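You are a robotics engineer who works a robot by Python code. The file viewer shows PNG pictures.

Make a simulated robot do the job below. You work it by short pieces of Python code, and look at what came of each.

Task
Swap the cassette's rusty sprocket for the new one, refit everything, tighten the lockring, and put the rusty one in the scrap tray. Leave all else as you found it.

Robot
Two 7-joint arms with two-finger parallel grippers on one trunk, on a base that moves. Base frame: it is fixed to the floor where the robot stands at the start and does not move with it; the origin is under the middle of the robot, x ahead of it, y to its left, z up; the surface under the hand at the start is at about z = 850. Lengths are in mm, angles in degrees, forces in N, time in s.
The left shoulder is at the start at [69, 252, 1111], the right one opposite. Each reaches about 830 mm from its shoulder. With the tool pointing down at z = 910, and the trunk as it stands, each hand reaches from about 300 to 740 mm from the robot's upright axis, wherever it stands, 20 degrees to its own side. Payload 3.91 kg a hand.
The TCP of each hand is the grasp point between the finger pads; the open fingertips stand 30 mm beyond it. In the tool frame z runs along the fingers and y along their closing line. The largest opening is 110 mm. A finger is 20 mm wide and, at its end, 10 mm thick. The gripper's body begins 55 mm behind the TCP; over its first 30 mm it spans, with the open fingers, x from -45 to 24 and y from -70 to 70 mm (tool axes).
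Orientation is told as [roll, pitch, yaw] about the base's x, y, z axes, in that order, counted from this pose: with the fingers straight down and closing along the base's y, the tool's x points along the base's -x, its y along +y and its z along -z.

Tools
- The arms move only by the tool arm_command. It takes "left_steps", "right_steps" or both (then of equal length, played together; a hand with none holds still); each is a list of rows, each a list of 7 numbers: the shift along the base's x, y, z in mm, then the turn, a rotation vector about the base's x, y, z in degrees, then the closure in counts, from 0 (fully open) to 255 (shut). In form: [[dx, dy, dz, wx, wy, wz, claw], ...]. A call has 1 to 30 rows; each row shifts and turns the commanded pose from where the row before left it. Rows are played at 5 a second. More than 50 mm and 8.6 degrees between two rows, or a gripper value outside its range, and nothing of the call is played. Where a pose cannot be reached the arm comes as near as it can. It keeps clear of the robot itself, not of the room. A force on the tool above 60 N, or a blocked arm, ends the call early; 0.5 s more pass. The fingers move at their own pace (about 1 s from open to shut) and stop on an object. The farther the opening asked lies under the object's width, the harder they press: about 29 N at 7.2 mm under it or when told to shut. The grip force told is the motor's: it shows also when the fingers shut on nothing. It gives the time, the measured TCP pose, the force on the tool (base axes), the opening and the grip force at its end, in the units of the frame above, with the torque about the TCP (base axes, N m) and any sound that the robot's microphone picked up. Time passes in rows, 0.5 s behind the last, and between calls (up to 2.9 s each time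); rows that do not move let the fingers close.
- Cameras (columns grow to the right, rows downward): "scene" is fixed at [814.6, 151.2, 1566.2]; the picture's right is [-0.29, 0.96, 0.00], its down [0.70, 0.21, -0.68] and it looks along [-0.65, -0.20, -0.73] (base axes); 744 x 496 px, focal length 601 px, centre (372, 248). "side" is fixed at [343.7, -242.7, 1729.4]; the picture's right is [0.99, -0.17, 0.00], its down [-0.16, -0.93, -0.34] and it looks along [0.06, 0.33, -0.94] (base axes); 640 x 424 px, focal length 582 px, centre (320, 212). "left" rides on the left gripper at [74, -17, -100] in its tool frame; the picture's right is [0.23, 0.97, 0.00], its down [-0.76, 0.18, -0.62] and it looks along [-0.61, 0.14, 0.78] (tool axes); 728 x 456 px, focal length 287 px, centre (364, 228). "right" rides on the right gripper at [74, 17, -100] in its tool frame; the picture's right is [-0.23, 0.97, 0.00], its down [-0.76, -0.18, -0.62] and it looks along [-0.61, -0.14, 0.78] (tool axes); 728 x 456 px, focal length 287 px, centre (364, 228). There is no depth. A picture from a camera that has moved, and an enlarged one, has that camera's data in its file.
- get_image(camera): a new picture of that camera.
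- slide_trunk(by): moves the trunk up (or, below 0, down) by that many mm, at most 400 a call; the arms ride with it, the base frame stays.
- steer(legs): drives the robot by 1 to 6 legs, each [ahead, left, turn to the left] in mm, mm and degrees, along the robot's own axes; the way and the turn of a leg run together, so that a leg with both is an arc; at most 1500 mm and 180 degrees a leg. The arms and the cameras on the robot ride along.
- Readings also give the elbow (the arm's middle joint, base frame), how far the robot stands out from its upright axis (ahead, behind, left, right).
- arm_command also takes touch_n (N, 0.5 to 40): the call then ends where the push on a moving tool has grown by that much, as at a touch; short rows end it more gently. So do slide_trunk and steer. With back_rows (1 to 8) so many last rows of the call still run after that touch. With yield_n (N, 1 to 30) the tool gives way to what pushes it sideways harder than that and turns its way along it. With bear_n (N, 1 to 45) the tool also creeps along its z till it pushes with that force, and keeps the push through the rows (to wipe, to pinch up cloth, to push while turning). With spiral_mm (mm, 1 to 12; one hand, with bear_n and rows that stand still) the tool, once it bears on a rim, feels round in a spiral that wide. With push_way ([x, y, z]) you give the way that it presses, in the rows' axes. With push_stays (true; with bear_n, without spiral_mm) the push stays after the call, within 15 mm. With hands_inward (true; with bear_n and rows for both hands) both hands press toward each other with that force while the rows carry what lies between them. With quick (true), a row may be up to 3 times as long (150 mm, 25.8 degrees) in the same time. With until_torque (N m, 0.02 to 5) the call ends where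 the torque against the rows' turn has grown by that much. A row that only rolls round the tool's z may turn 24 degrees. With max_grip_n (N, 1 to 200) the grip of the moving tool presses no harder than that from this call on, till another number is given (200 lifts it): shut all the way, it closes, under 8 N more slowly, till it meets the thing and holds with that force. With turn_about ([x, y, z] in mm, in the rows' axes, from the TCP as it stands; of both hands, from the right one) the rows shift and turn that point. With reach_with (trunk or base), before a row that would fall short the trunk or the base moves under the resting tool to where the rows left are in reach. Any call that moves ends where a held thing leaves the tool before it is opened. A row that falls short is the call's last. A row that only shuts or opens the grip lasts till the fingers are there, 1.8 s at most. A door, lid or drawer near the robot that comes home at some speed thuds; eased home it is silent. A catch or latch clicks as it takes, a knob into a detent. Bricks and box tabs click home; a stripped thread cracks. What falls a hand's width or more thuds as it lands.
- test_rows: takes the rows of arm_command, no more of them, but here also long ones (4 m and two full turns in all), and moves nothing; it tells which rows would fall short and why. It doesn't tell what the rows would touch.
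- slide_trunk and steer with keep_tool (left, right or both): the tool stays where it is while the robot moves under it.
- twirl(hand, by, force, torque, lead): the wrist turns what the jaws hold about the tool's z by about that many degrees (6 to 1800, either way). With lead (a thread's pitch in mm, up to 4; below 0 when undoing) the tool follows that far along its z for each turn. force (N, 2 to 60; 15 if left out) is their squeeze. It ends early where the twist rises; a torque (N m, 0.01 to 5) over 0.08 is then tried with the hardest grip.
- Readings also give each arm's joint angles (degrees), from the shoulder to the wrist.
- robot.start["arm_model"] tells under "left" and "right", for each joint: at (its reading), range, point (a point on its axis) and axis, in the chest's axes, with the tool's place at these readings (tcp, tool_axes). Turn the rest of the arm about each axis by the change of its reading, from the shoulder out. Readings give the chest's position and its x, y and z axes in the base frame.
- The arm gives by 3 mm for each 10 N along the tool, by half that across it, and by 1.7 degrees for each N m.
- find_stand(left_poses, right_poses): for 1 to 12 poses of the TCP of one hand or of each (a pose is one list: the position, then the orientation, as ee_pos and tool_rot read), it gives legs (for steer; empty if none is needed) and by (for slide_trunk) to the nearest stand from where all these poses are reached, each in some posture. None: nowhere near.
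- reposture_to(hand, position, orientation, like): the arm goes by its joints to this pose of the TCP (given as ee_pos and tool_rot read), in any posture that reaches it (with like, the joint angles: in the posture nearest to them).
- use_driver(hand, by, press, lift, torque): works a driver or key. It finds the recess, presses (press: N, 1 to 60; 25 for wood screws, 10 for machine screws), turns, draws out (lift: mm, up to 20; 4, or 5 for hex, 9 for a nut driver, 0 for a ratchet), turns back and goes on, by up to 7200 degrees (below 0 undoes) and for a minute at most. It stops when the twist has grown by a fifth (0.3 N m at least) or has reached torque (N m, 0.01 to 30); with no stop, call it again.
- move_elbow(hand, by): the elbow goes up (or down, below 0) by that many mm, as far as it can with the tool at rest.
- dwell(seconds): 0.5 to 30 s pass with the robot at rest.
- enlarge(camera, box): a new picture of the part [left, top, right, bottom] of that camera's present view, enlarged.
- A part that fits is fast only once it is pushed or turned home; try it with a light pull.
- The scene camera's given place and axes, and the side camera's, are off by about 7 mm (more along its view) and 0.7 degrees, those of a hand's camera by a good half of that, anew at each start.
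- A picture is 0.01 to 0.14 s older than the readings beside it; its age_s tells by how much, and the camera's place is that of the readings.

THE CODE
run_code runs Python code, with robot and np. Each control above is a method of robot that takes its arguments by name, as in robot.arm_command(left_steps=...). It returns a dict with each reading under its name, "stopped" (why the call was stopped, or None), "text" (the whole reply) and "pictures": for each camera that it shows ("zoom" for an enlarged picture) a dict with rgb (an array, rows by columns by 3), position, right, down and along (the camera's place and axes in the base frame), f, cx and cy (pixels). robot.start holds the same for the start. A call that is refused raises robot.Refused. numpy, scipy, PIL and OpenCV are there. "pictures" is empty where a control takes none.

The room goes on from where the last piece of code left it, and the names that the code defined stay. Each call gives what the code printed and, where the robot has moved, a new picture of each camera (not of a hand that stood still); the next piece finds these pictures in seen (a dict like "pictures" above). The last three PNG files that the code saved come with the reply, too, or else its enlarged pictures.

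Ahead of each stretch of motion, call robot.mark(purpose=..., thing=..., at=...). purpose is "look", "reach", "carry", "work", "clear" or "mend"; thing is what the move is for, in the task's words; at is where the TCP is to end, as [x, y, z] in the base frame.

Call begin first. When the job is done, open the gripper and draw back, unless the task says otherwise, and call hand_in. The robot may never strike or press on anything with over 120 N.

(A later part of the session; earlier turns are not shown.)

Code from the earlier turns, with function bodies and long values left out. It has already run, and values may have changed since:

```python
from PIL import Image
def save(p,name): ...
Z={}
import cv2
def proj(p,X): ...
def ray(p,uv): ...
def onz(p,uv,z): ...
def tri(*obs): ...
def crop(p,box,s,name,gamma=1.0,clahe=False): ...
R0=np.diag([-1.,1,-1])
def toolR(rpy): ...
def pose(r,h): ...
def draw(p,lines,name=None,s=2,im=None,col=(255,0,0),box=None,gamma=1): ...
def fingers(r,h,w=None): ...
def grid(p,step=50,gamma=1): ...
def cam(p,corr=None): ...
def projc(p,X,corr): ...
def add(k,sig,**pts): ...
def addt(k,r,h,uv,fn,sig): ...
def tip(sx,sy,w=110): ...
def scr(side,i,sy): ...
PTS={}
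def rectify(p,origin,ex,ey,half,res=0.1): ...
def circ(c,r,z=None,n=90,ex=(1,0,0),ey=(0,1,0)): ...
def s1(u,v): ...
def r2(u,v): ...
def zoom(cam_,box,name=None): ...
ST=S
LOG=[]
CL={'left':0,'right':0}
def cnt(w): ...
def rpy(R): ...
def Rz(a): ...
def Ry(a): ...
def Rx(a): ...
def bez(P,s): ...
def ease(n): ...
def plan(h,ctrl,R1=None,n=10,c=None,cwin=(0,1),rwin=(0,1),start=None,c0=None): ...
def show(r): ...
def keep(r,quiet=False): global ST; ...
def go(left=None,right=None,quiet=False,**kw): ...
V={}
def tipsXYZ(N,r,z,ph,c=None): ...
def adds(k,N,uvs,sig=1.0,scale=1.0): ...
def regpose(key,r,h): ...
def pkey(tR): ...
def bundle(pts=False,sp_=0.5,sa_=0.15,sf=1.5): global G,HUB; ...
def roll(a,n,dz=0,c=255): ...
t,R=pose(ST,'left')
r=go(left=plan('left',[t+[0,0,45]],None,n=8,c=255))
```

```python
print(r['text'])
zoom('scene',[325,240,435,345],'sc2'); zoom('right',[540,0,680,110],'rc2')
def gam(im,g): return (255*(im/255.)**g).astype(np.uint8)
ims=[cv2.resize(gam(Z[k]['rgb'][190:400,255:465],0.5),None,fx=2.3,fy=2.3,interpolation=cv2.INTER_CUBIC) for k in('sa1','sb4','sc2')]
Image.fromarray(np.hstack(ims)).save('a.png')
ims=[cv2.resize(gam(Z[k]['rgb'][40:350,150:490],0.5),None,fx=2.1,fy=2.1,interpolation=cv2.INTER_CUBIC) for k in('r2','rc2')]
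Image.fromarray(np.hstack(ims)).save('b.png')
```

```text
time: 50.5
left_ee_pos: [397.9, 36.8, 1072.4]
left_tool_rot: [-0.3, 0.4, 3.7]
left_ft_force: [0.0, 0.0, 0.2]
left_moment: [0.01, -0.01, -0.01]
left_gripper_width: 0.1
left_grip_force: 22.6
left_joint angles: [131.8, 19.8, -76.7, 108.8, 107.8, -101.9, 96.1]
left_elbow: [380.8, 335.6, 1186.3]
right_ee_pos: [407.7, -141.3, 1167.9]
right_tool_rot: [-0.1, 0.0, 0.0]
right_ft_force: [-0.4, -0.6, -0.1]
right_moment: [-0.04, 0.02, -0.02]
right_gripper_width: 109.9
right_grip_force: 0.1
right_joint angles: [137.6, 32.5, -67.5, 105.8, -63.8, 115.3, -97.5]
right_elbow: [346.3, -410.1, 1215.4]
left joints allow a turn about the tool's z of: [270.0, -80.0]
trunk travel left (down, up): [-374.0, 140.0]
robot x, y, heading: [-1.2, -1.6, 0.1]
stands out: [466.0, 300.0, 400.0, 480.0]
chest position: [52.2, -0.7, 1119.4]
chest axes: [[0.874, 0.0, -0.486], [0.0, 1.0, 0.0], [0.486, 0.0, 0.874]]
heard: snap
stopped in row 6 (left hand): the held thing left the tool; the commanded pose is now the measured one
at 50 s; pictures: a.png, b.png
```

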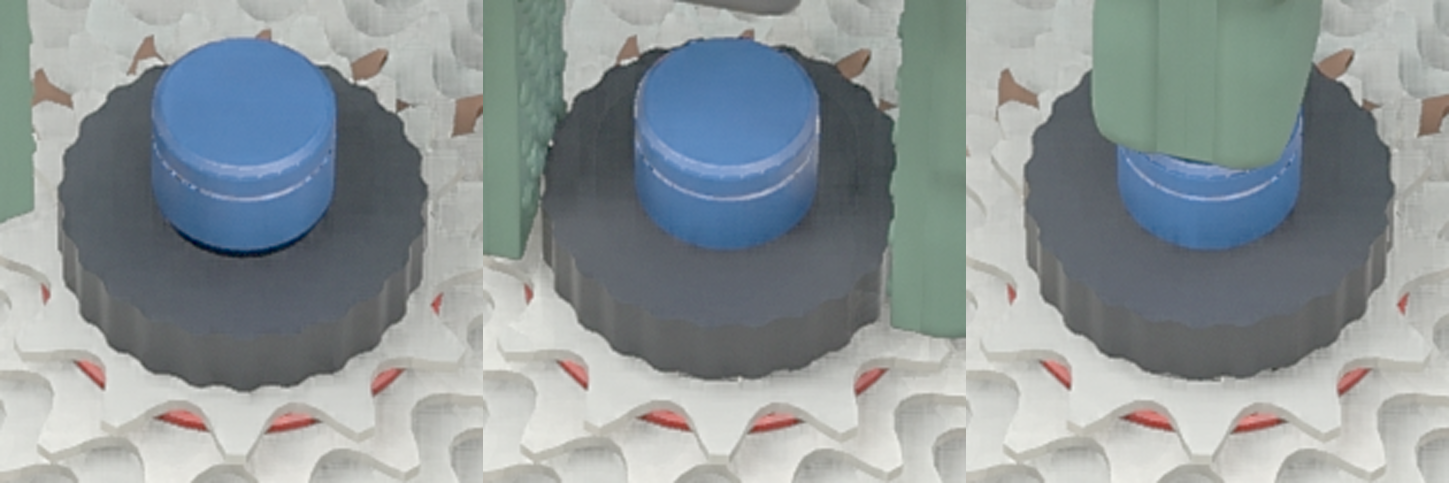

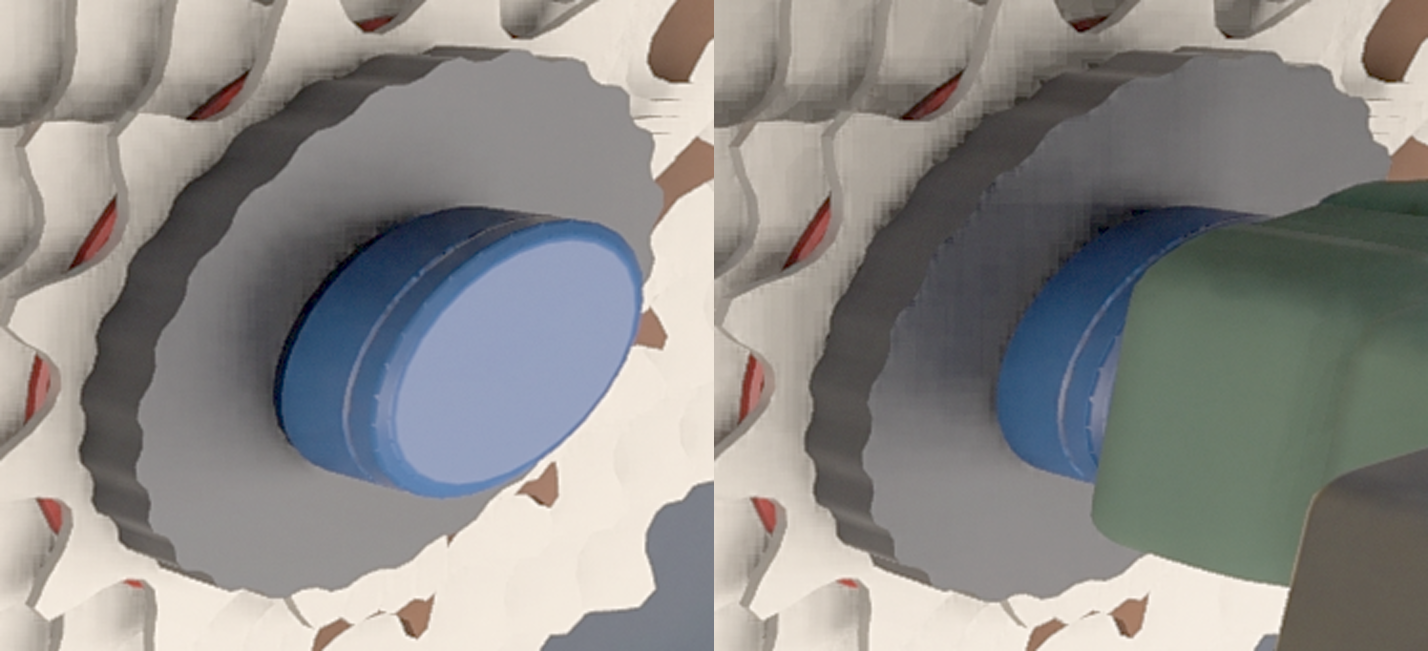

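```python
ims=[cv2.resize(gam(Z[k]['rgb'][160:380,220:440],0.45),None,fx=2.2,fy=2.2,interpolation=cv2.INTER_CUBIC) for k in('lb1','lb2','lb4')]
Image.fromarray(np.hstack(ims)).save('a.png')
ims=[cv2.resize(gam(Z[k]['rgb'][195:315,305:420],0.45),None,fx=3.2,fy=3.2,interpolation=cv2.INTER_CUBIC) for k in('sb1','sb3','sb4','sc2')]
Image.fromarray(np.hstack(ims)).save('b.png')
ims=[cv2.resize(gam(Z['s1']['rgb'][40:270,240:480],0.45),None,fx=3,fy=3,interpolation=cv2.INTER_CUBIC),cv2.resize(gam(Z['d3']['rgb'][95:245,235:395],0.45),(720,690),interpolation=cv2.INTER_CUBIC)]
Image.fromarray(np.hstack(ims)).save('c.png')
for k in('sb1','sb3','sb4','sc2'):
    col=Z[k]['rgb'][:,357:364].astype(float).mean(1)
    print(k,[int(col[y,2]) for y in range(203,212)],[int(col[y,2]) for y in range(292,304)],[int(col[y,2]) for y in range(351,362)])
```

```text
sb1 [130, 131, 141, 110, 96, 107, 108, 109, 107] [89, 87, 86, 86, 84, 80, 53, 19, 7, 7, 22, 28] [35, 34, 34, 34, 33, 32, 32, 28, 31, 85, 145]
sb3 [134, 135, 144, 117, 99, 108, 110, 112, 110] [90, 88, 87, 88, 85, 81, 53, 18, 9, 29, 29, 26] [36, 35, 35, 33, 33, 32, 27, 44, 117, 146, 139]
sb4 [127, 132, 143, 85, 76, 87, 92, 92, 92] [83, 82, 80, 79, 78, 71, 55, 41, 39, 39, 40, 41] [32, 30, 29, 45, 74, 140, 130, 132, 139, 144, 152]
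sc2 [70, 70, 71, 70, 70, 70, 70, 70, 70] [90, 87, 87, 88, 86, 79, 58, 42, 40, 40, 42, 43] [34, 33, 32, 36, 74, 151, 141, 140, 146, 150, 158]
at 50 s; pictures: a.png, b.png, c.png
```

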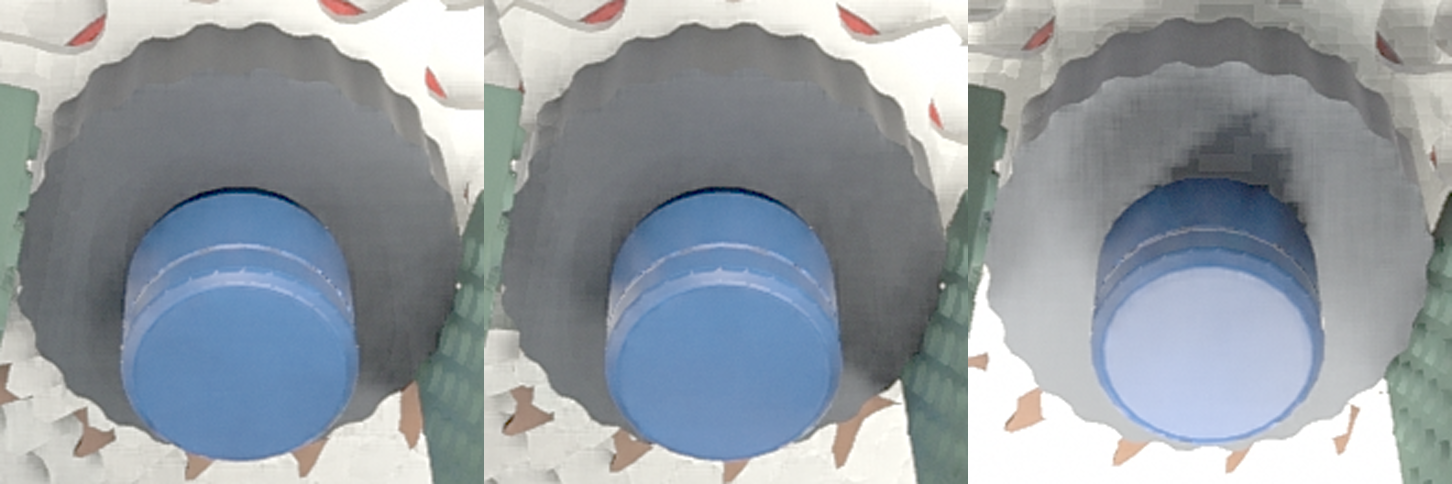

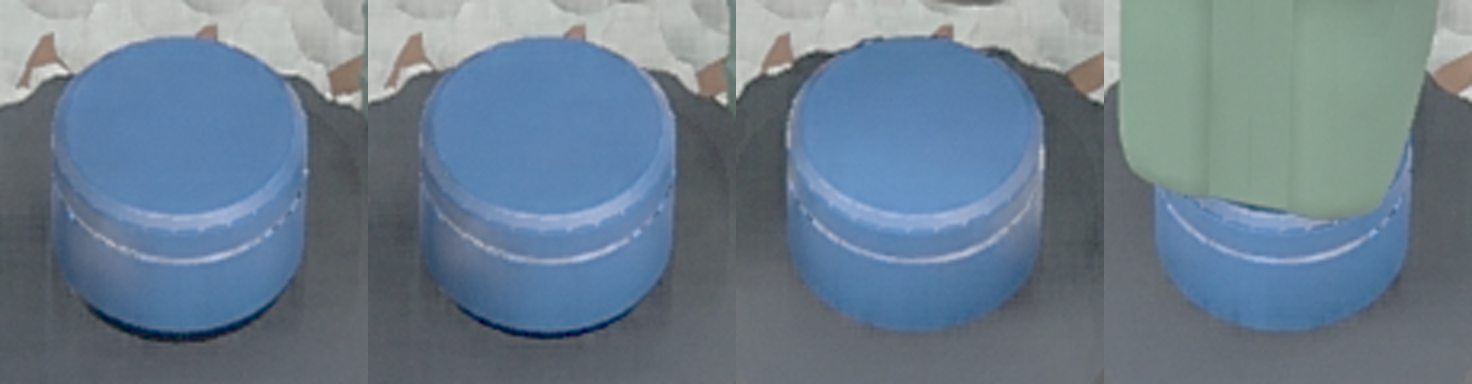

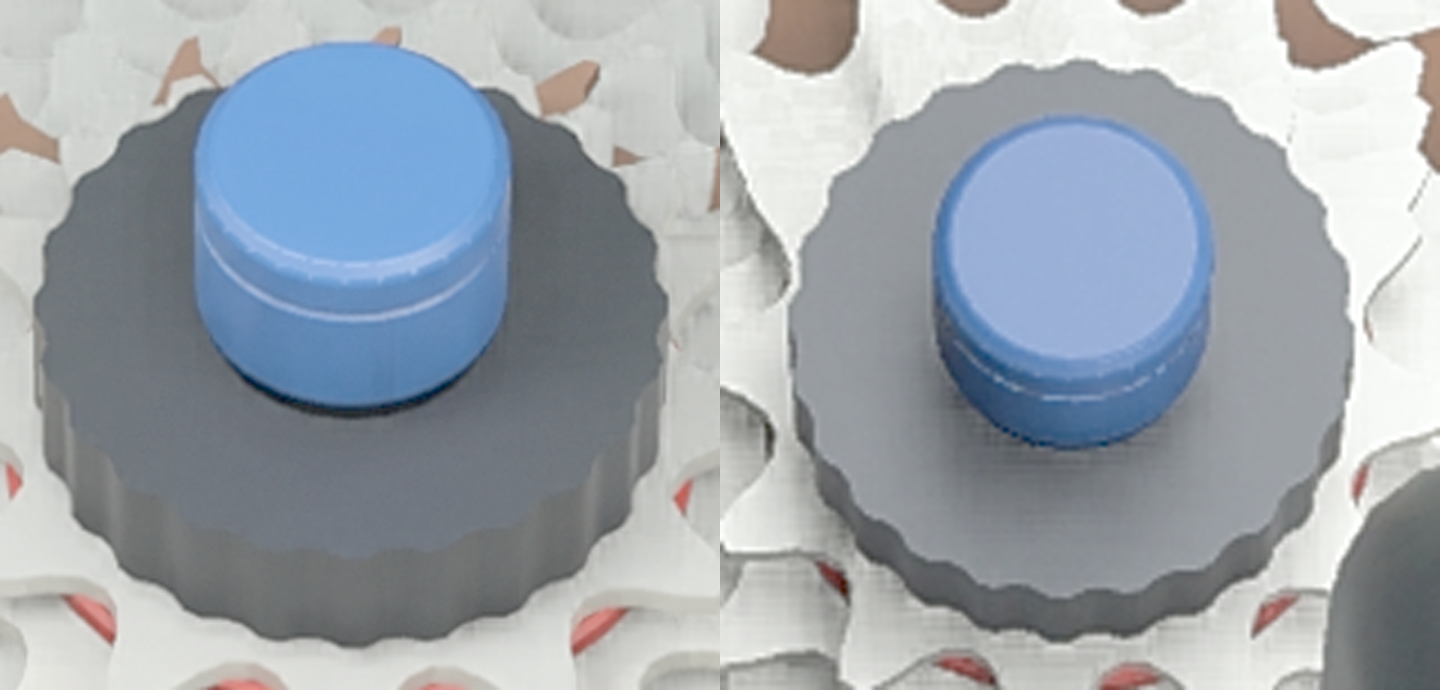

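```python
robot.mark(purpose='reach',thing='blue end cap over the lockring',at=[398.6,37.2,1060])
rows=[[0,0,0,0,0,0,cnt(32)]]*2+plan('left',[(398.6,37.2,1060)],Rz(3.7)@R0,n=4,c=cnt(30),c0=cnt(32))
r=go(left=rows+[[0,0,0,0,0,0,255]]*3,max_grip_n=200)
print(r['left_mean force'], [l for l in r['text'].split('\n') if 'heard' in l])
V['cap_grip']=r
zoom('left',[300,100,460,240],'ld1'); zoom('scene',[335,245,425,330],'sd1')
```

```text
L [398.7, 36.8, 1059.3] [0.2, -0.1, 3.9] F [0.9, 0.5, -0.9] M [0.04, 0.06, 0.03] w 18.0 g 28.9 J [131.2, 19.9, -78.7, 109.8, 106.4, -100.6, 96.3]
R [407.8, -141.1, 1167.6] [-0.1, 0.0, 0.0] F [0.3, -0.2, 0.2] M [-0.02, -0.01, -0.02] w 109.9 g 0.0 J [137.2, 32.6, -67.7, 106.0, -64.0, 115.1, -97.6]
t 53.2 stopped: None
[-0.59, 0.12, -0.05] []
at 53 s; pictures: scene, left, side, 080_zoom.png, 081_zoom.png
```

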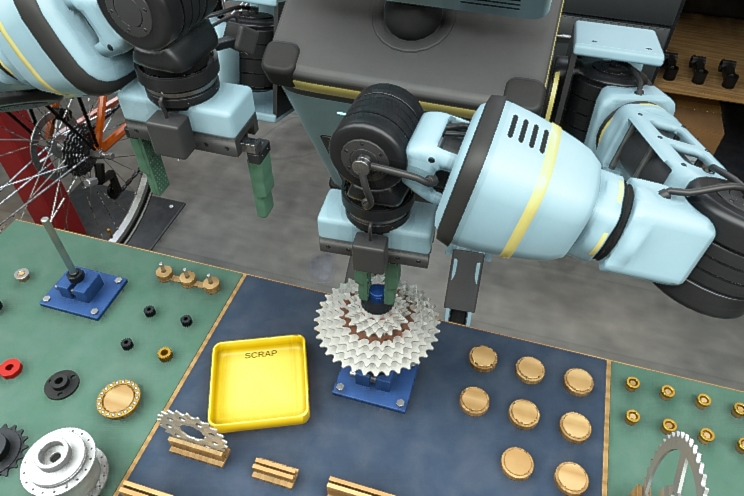

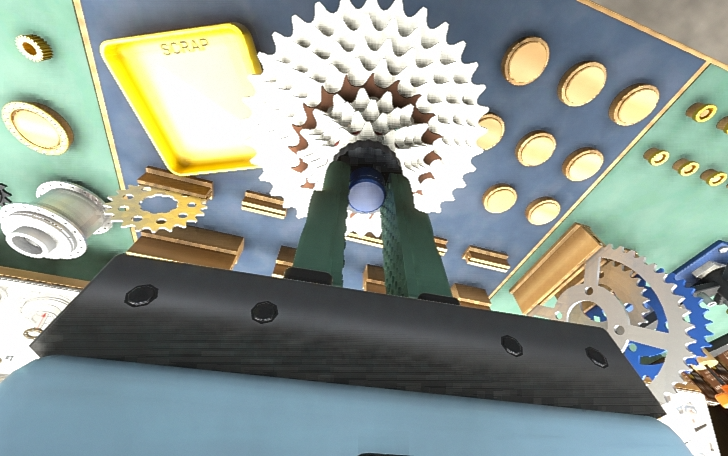

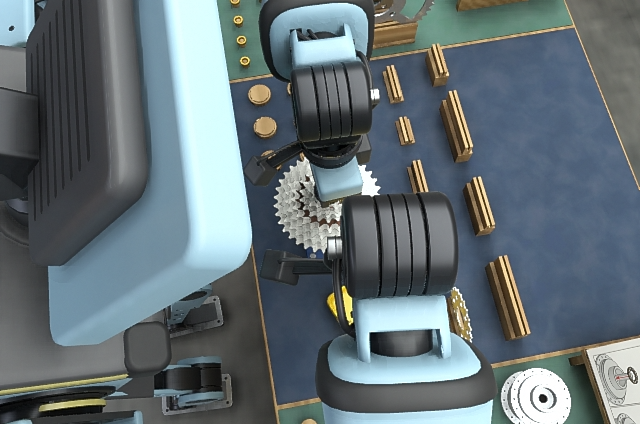

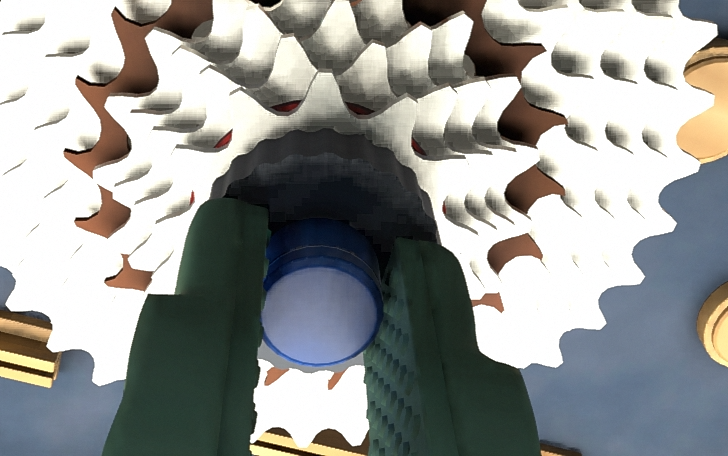

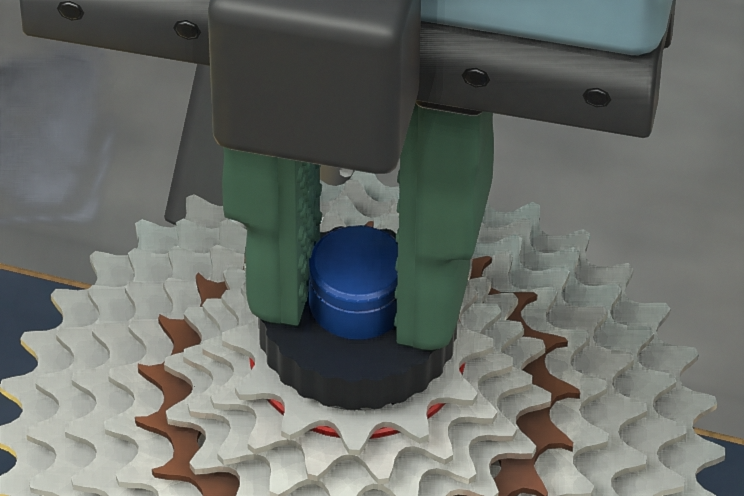

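```python
def heard(r): print([l for l in r['text'].split('\n') if 'heard' in l or 'mean force' in l])
V['cap_grip']={**r,'pictures':dict(seen)}
for k,p in V['cap_grip']['pictures'].items(): p['cam']=k
robot.mark(purpose='work',thing='blue end cap',at=[398.7,36.8,1085])
r=go(left=[[0,0,2,0,0,0,255]]*8+[[0,0,3,0,0,0,255]]*3,touch_n=25)
heard(r)
zoom('left',[300,100,460,240],'ld2'); zoom('scene',[335,245,425,330],'sd2')
```

```text
L [397.9, 37.7, 1085.6] [0.1, -0.1, 3.8] F [-0.3, 0.5, -1.9] M [-0.02, -0.03, -0.01] w 18.0 g 28.9 J [136.2, 19.9, -79.7, 107.5, 110.7, -100.1, 94.6]
R [407.8, -141.2, 1167.7] [-0.1, 0.0, 0.0] F [-0.6, -0.1, -0.2] M [0.0, 0.02, -0.02] w 109.9 g 0.1 J [137.4, 32.6, -67.6, 106.0, -63.9, 115.2, -97.6]
t 55.8 stopped: None
['heard: pop']
at 56 s; pictures: scene, left, side, 084_zoom.png, 085_zoom.png
```

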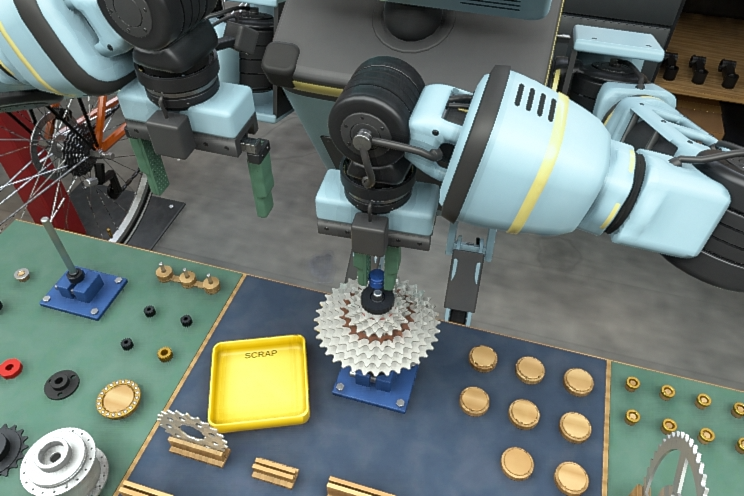

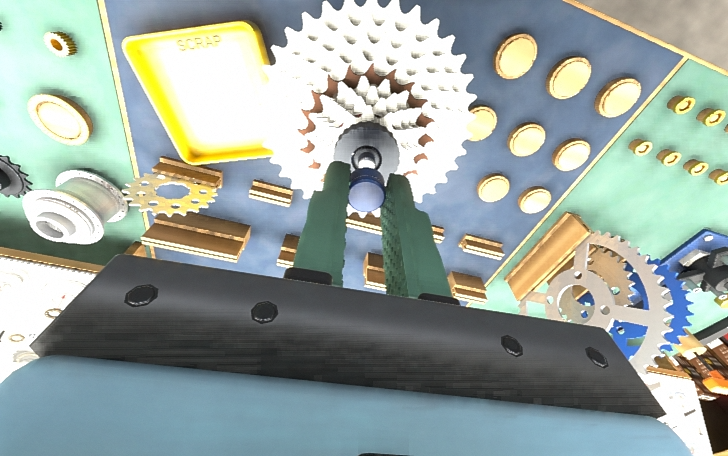

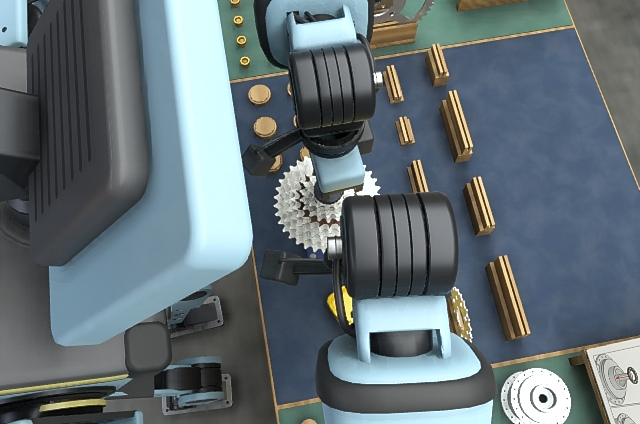

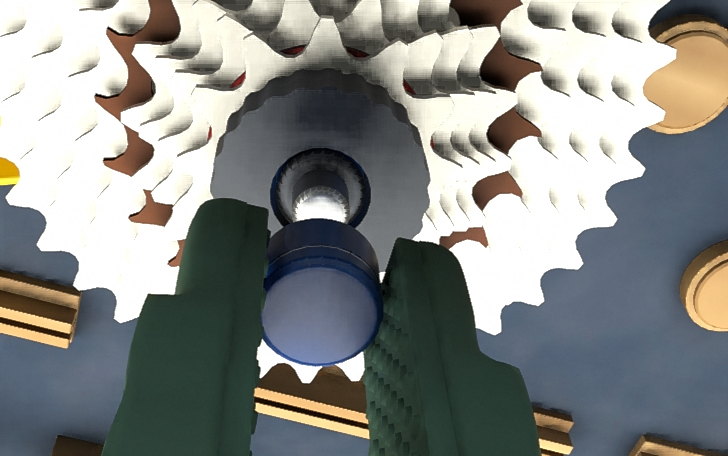

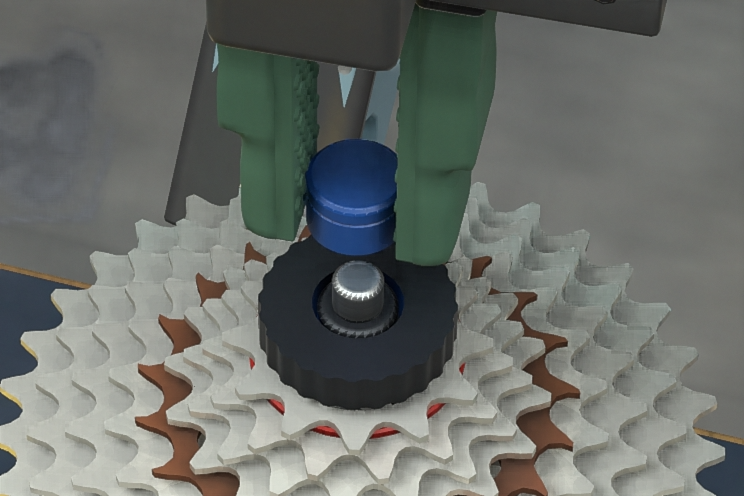

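```python
V['cap_up']={**r,'pictures':dict(seen)}
for k,p in V['cap_up']['pictures'].items(): p['cam']=k
print({k:PTS[k] for k in('A1','A2','A3','B1','B2','B3','C2','C3')})
CAPP=PTS['C2'].copy()
robot.mark(purpose='carry',thing='blue end cap',at=[CAPP[0],CAPP[1],892])
rows=plan('left',[(420,110,1100),(CAPP[0],CAPP[1],1080),(CAPP[0],CAPP[1],900)],Rz(3.8)@R0,n=14,c=255)
r=go(left=rows)
zoom('left',[280,80,480,260],'le1'); zoom('scene',[470,400,570,496],'se1')
```

```text
{'A1': array([328.84, 169.92, 860.81]), 'A2': array([329.16, 233.95, 860.82]), 'A3': array([329.35, 297.94, 860.82]), 'B1': array([397.03, 169.92, 860.81]), 'B2': array([397.14, 233.69, 860.81]), 'B3': array([397.54, 297.72, 860.82]), 'C2': array([465.03, 233.38, 860.82]), 'C3': array([465.33, 297.06, 860.82])}
L [465.0, 233.1, 898.9] [0.1, -0.1, 3.8] F [0.6, -0.2, 0.7] M [0.01, -0.02, 0.03] w 18.0 g 29.0 J [114.2, 51.2, -88.6, 114.2, 86.4, -89.2, 66.7]
R [407.8, -141.2, 1167.6] [-0.1, 0.0, 0.0] F [0.0, 0.3, -1.0] M [-0.01, -0.03, -0.01] w 109.9 g 0.3 J [136.9, 32.7, -67.8, 106.3, -64.2, 114.8, -97.6]
t 58.9 stopped: None
at 59 s; pictures: scene, left, side, 088_zoom.png, 089_zoom.png
```

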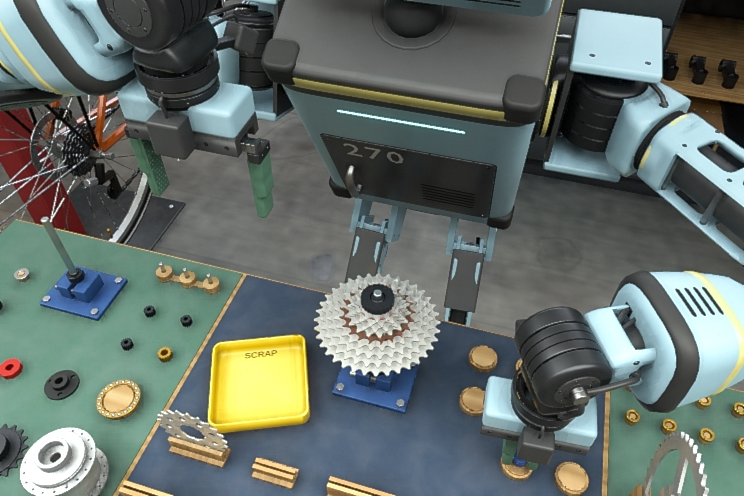

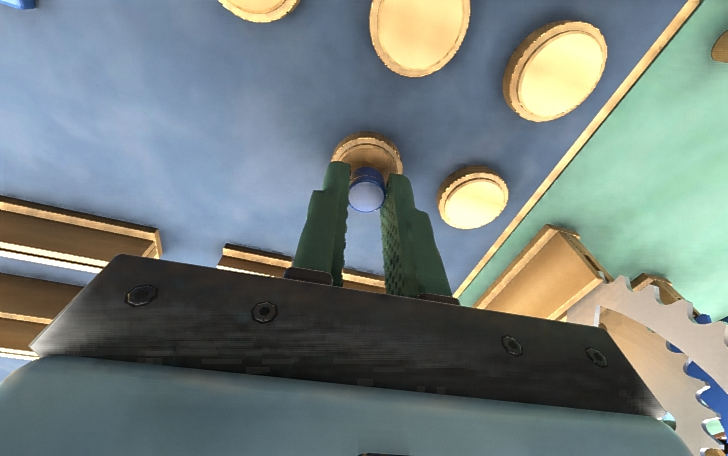

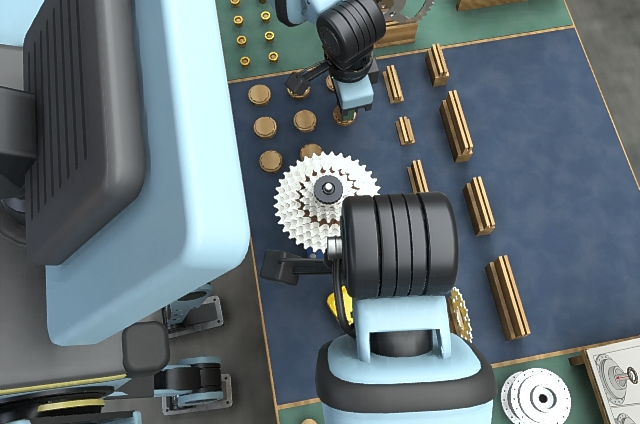

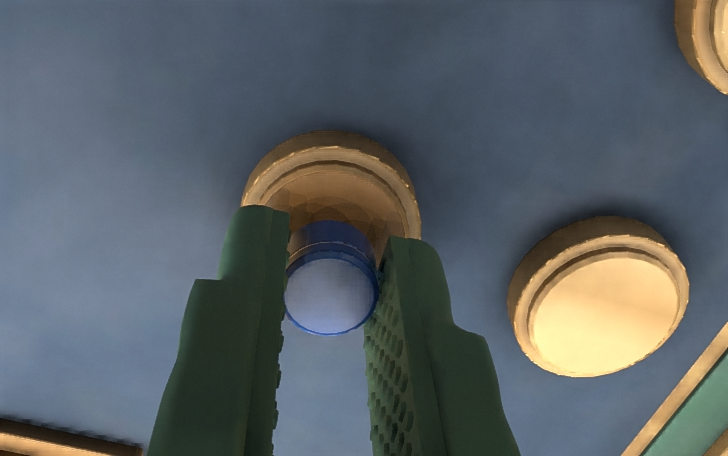

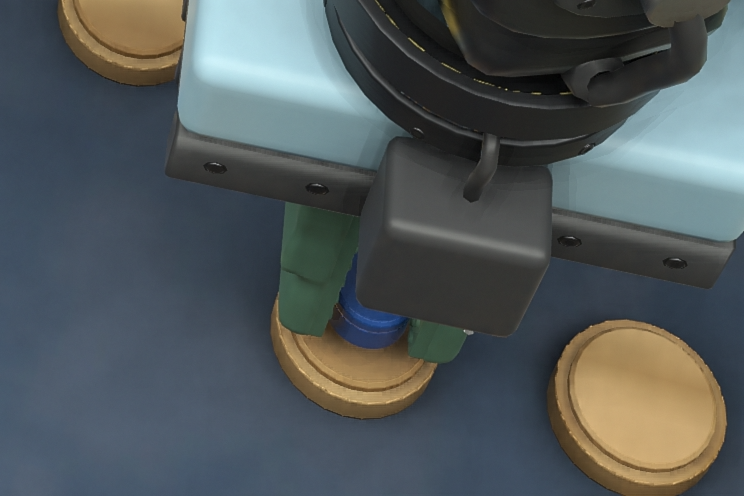

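```python
print(ST['left_elbow'])
r=go(left=[[0,0,-2,0,0,0,255]]*6,touch_n=2.5); heard(r)
V['cap_down']=r
zoom('scene',[335,260,425,340],'sf1'); zoom('right',[540,0,680,110],'rf1'); zoom('side',[290,160,370,225],'df1')
```

```text
[300.3, 492.5, 1096.9]
L [464.7, 233.1, 892.4] [0.1, -0.1, 3.8] F [-0.7, -0.3, 0.6] M [0.0, 0.03, 0.01] w 18.0 g 28.9 J [116.7, 51.3, -91.2, 114.7, 87.2, -87.9, 67.1]
R [407.7, -141.2, 1167.7] [-0.1, 0.0, 0.0] F [-0.8, 0.2, -0.1] M [0.02, 0.0, 0.02] w 109.9 g 0.1 J [137.9, 32.4, -67.4, 105.6, -63.7, 115.5, -97.5]
t 60.4 stopped: stopped in row 5 (left hand): the force on the tool changed by as much as was asked; the commanded pose now lies on the row's line, as far along as the tool got
[]
at 60 s; pictures: scene, left, side, 092_zoom.png, 093_zoom.png, 094_zoom.png
```

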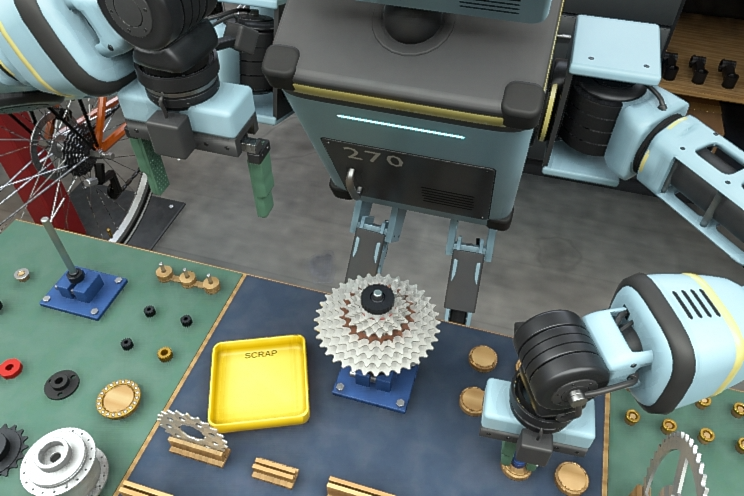

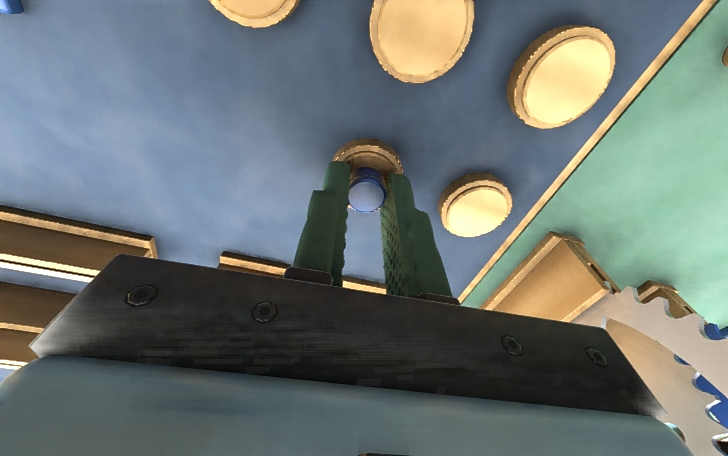

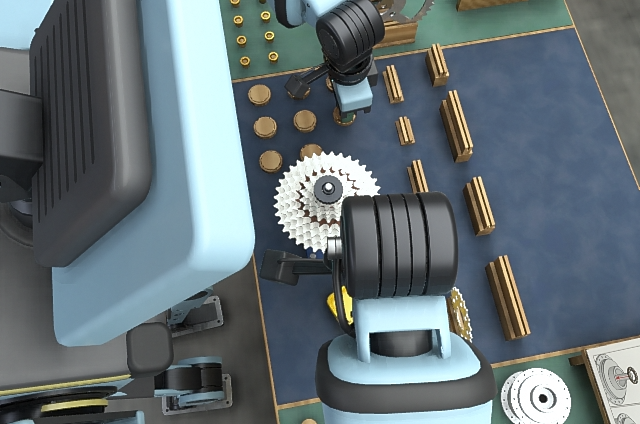

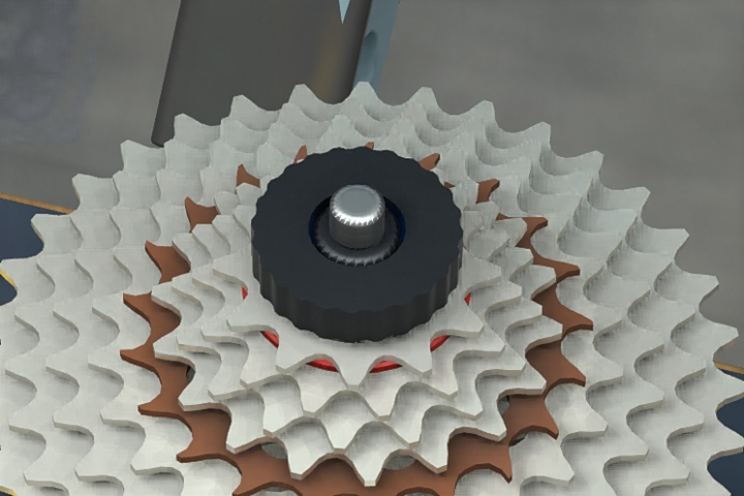

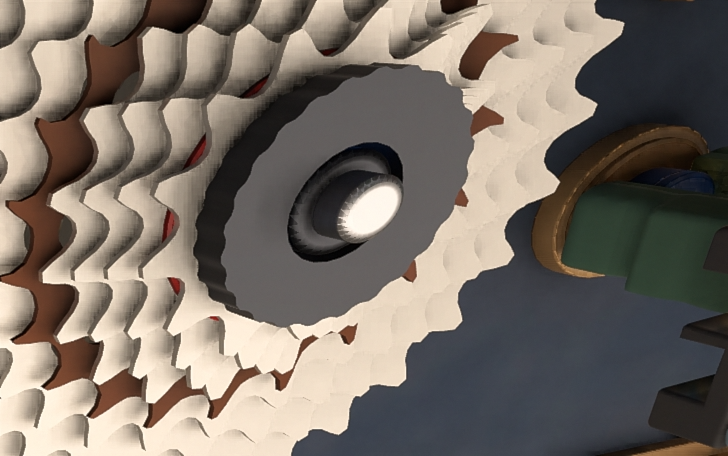

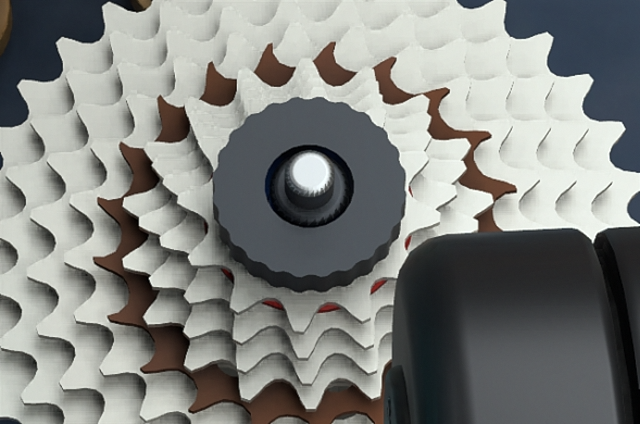

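```python
V['cap_down']={**r,'pictures':dict(seen)}
for k,p in V['cap_down']['pictures'].items(): p['cam']=k
robot.mark(purpose='clear',thing='blue end cap',at=[464.7,233.1,930])
go(left=[[0,0,0,0,0,0,cnt(30)]],quiet=True)
robot.mark(purpose='reach',thing='lockring',at=[398.6,37.1,1047.5])
t,R=pose(ST,'left')
rows=plan('left',[t+[0,0,150],(450,200,1130),(398.6,37.1,1160),(398.6,37.1,1062)],Rz(3.8)@R0,n=17,c=cnt(50),cwin=(0.25,0.7))
P=np.cumsum(np.array(rows)[:,:3],0)+t; print(P)
r=go(left=rows)
```

```text
[[ 464.6   233.09  895.75]
 [ 464.56  233.    905.67]
 [ 464.36  232.54  921.83]
 [ 463.82  231.21  943.64]
 [ 462.62  228.12  970.23]
 [ 460.29  221.94 1000.33]
 [ 456.3   210.98 1032.03]
 [ 450.22  193.73 1062.55]
 [ 442.04  169.89 1088.51]
 [ 432.37  141.11 1107.  ]
 [ 422.22  110.37 1116.4 ]
 [ 412.72   81.18 1116.06]
 [ 405.15   57.65 1106.21]
 [ 400.68   43.65 1090.29]
 [ 398.99   38.33 1075.19]
 [ 398.62   37.17 1065.35]
 [ 398.6    37.1  1062.  ]]
L [398.9, 36.1, 1062.9] [-0.1, 0.3, 3.8] F [-0.4, 1.1, -1.0] M [0.03, -0.02, -0.02] w 50.1 g 0.2 J [138.3, 20.7, -85.2, 109.3, 111.0, -94.5, 94.0]
R [407.8, -141.1, 1167.6] [-0.1, 0.0, 0.0] F [0.0, 0.2, -0.3] M [0.02, 0.02, 0.01] w 109.9 g 0.0 J [137.6, 32.5, -67.5, 105.8, -63.8, 115.3, -97.5]
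t 64.6 stopped: None
at 65 s; pictures: scene, left, side
```

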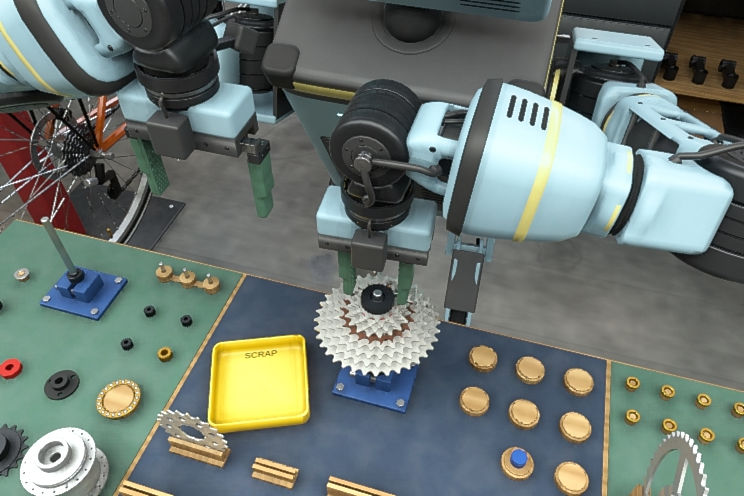

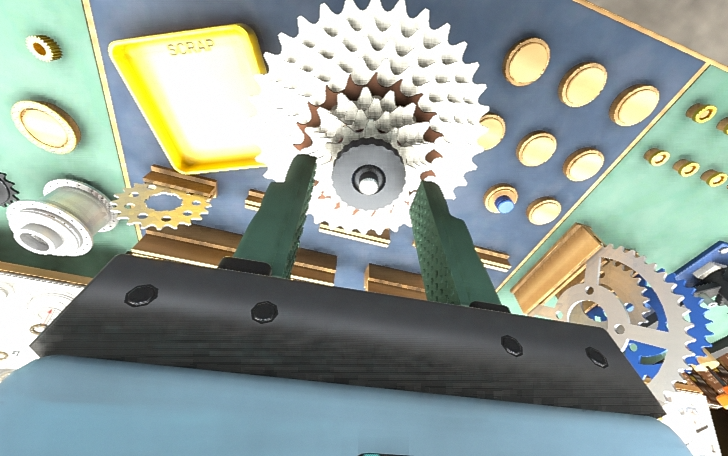

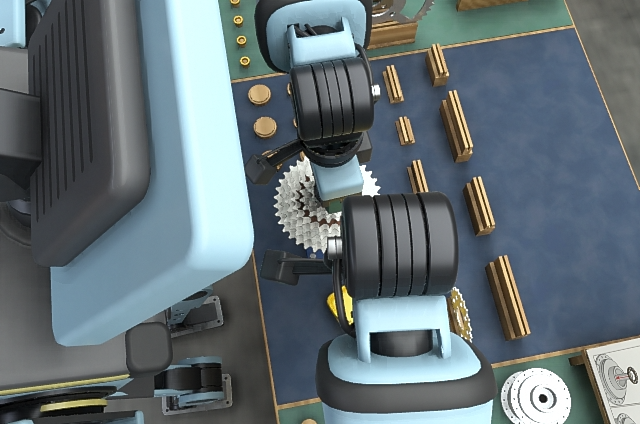

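```python
def snap(key,r=None):
    r=r or LOG[-1]; V[key]={**{k:v for k,v in ST.items() if k!='pictures'},'pictures':{}}
    for c in('scene','side','left','right'):
        p=robot.get_image(camera=c)['pictures'][c]; p['cam']=c; V[key]['pictures'][c]=p
    return V[key]
rows=plan('left',[(398.6,37.1,1054),(398.6,37.1,1047.5)],Rz(3.8)@R0,n=4,c=cnt(46))+[[0,0,0,0,0,0,255]]*2
r=go(left=rows); heard(r); V['ring_grip2']=r
zoom('left',[280,80,480,260],'lg1')
robot.mark(purpose='carry',thing='lockring',at=[397.1,233.7,900])
r=go(left=[[0,0,d,0,0,0,255] for d in(1,2,2,3,4,5,5,5,5,4)],touch_n=7); heard(r)
zoom('left',[280,80,480,260],'lg2'); zoom('scene',[335,245,425,330],'sg2')
```

```text
L [399.1, 35.9, 1048.2] [-0.1, 0.2, 3.8] F [0.4, 1.0, 0.0] M [0.02, 0.02, 0.05] w 37.6 g 29.0 J [136.9, 21.1, -86.1, 110.6, 109.3, -93.4, 94.5]
R [407.8, -141.1, 1167.6] [-0.1, 0.0, 0.0] F [-0.5, 0.4, -0.9] M [0.0, 0.01, 0.02] w 109.9 g 0.0 J [137.6, 32.5, -67.5, 105.8, -63.8, 115.3, -97.5]
t 66.4 stopped: None
['left_mean force: [0.1, 0.16, 0.15]', 'right_mean force: [-0.12, 0.02, -0.1]']
L [399.1, 35.9, 1048.2] [-0.1, 0.3, 3.8] F [-0.8, -0.4, -0.1] M [0.02, 0.01, 0.01] w 37.6 g 28.8 J [136.8, 21.1, -86.0, 110.6, 109.3, -93.5, 94.5]
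R [407.8, -141.1, 1167.7] [-0.1, 0.0, 0.0] F [0.6, 0.4, 0.7] M [-0.02, -0.03, 0.0] w 109.9 g 0.1 J [137.6, 32.5, -67.5, 105.8, -63.8, 115.3, -97.5]
t 67.7 stopped: stopped in row 4 (left hand): the force on the tool changed by as much as was asked; the commanded pose now lies on the row's line, as far along as the tool got
[]
at 68 s; pictures: scene, left, side, 100_zoom.png, 102_zoom.png, 103_zoom.png
```

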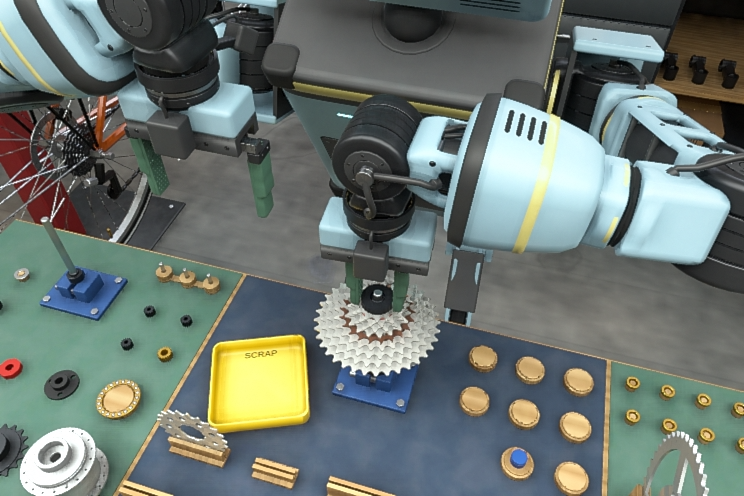

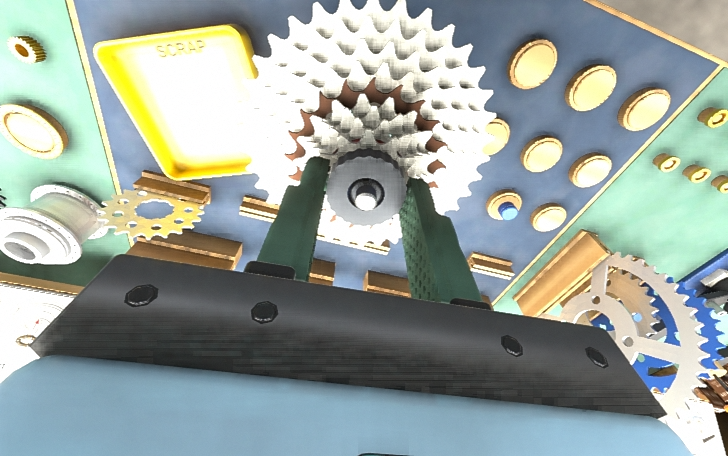

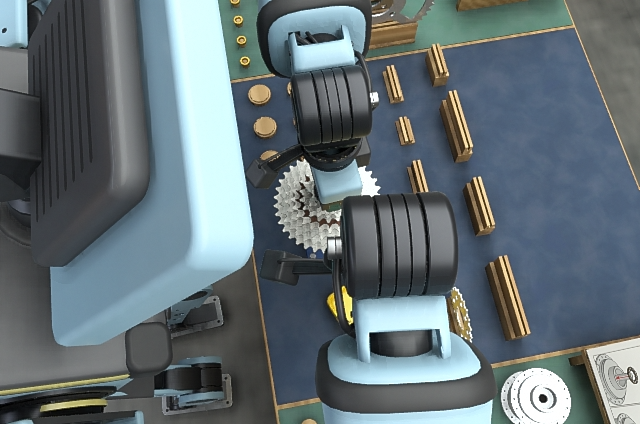

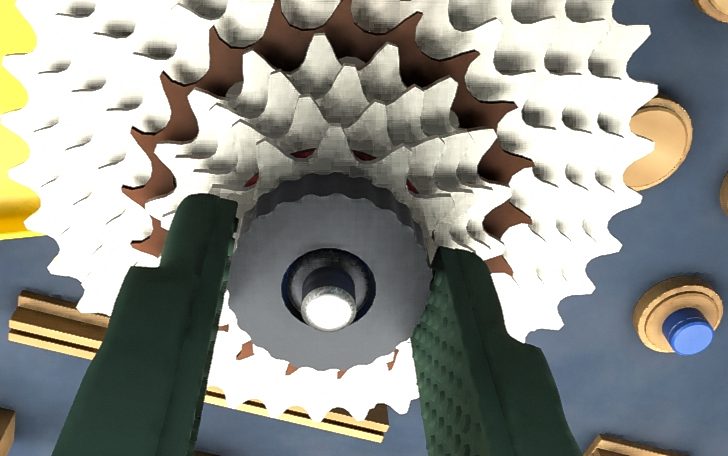

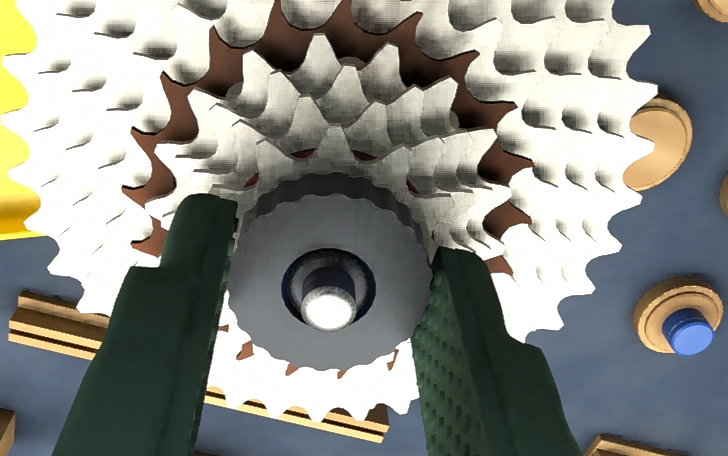

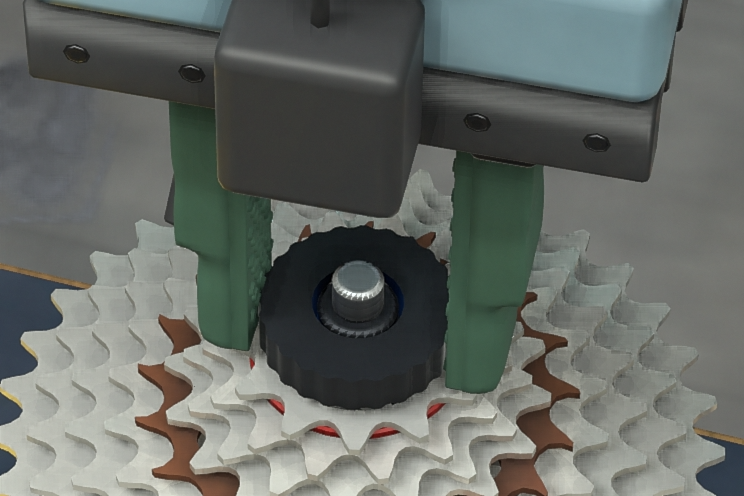

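```python
robot.mark(purpose='work',thing='lockring',at=[399,36,1051])
r=keep(robot.twirl(hand='left',by=-1800,force=25,lead=-1.0))
print(r['text'].split('chest axes')[1])
zoom('left',[280,80,480,260],'lh1'); zoom('scene',[335,245,425,330],'sh1')
```

```text
L [399.7, 36.2, 1056.0] [0.2, -0.5, 74.1] F [0.2, 0.0, -0.2] M [0.01, 0.03, 0.02] w 37.8 g 22.9 J [125.9, 19.0, -75.0, 110.0, 102.9, -104.2, 167.5]
R [407.9, -141.2, 1167.6] [-0.1, 0.0, 0.0] F [0.1, 0.4, 0.7] M [-0.01, 0.03, 0.03] w 109.9 g 0.0 J [136.4, 32.9, -68.0, 106.5, -64.4, 114.6, -97.7]
t 122.9 stopped: it has come off its thread and is still held
: [[0.8785, 0.0, -0.4777], [0.0, 1.0, 0.0], [0.4777, 0.0, 0.8785]]
fingers rolled: -790.0
strokes: 5
stopped: it has come off its thread and is still held
at 123 s; pictures: scene, left, side, 106_zoom.png, 107_zoom.png
```

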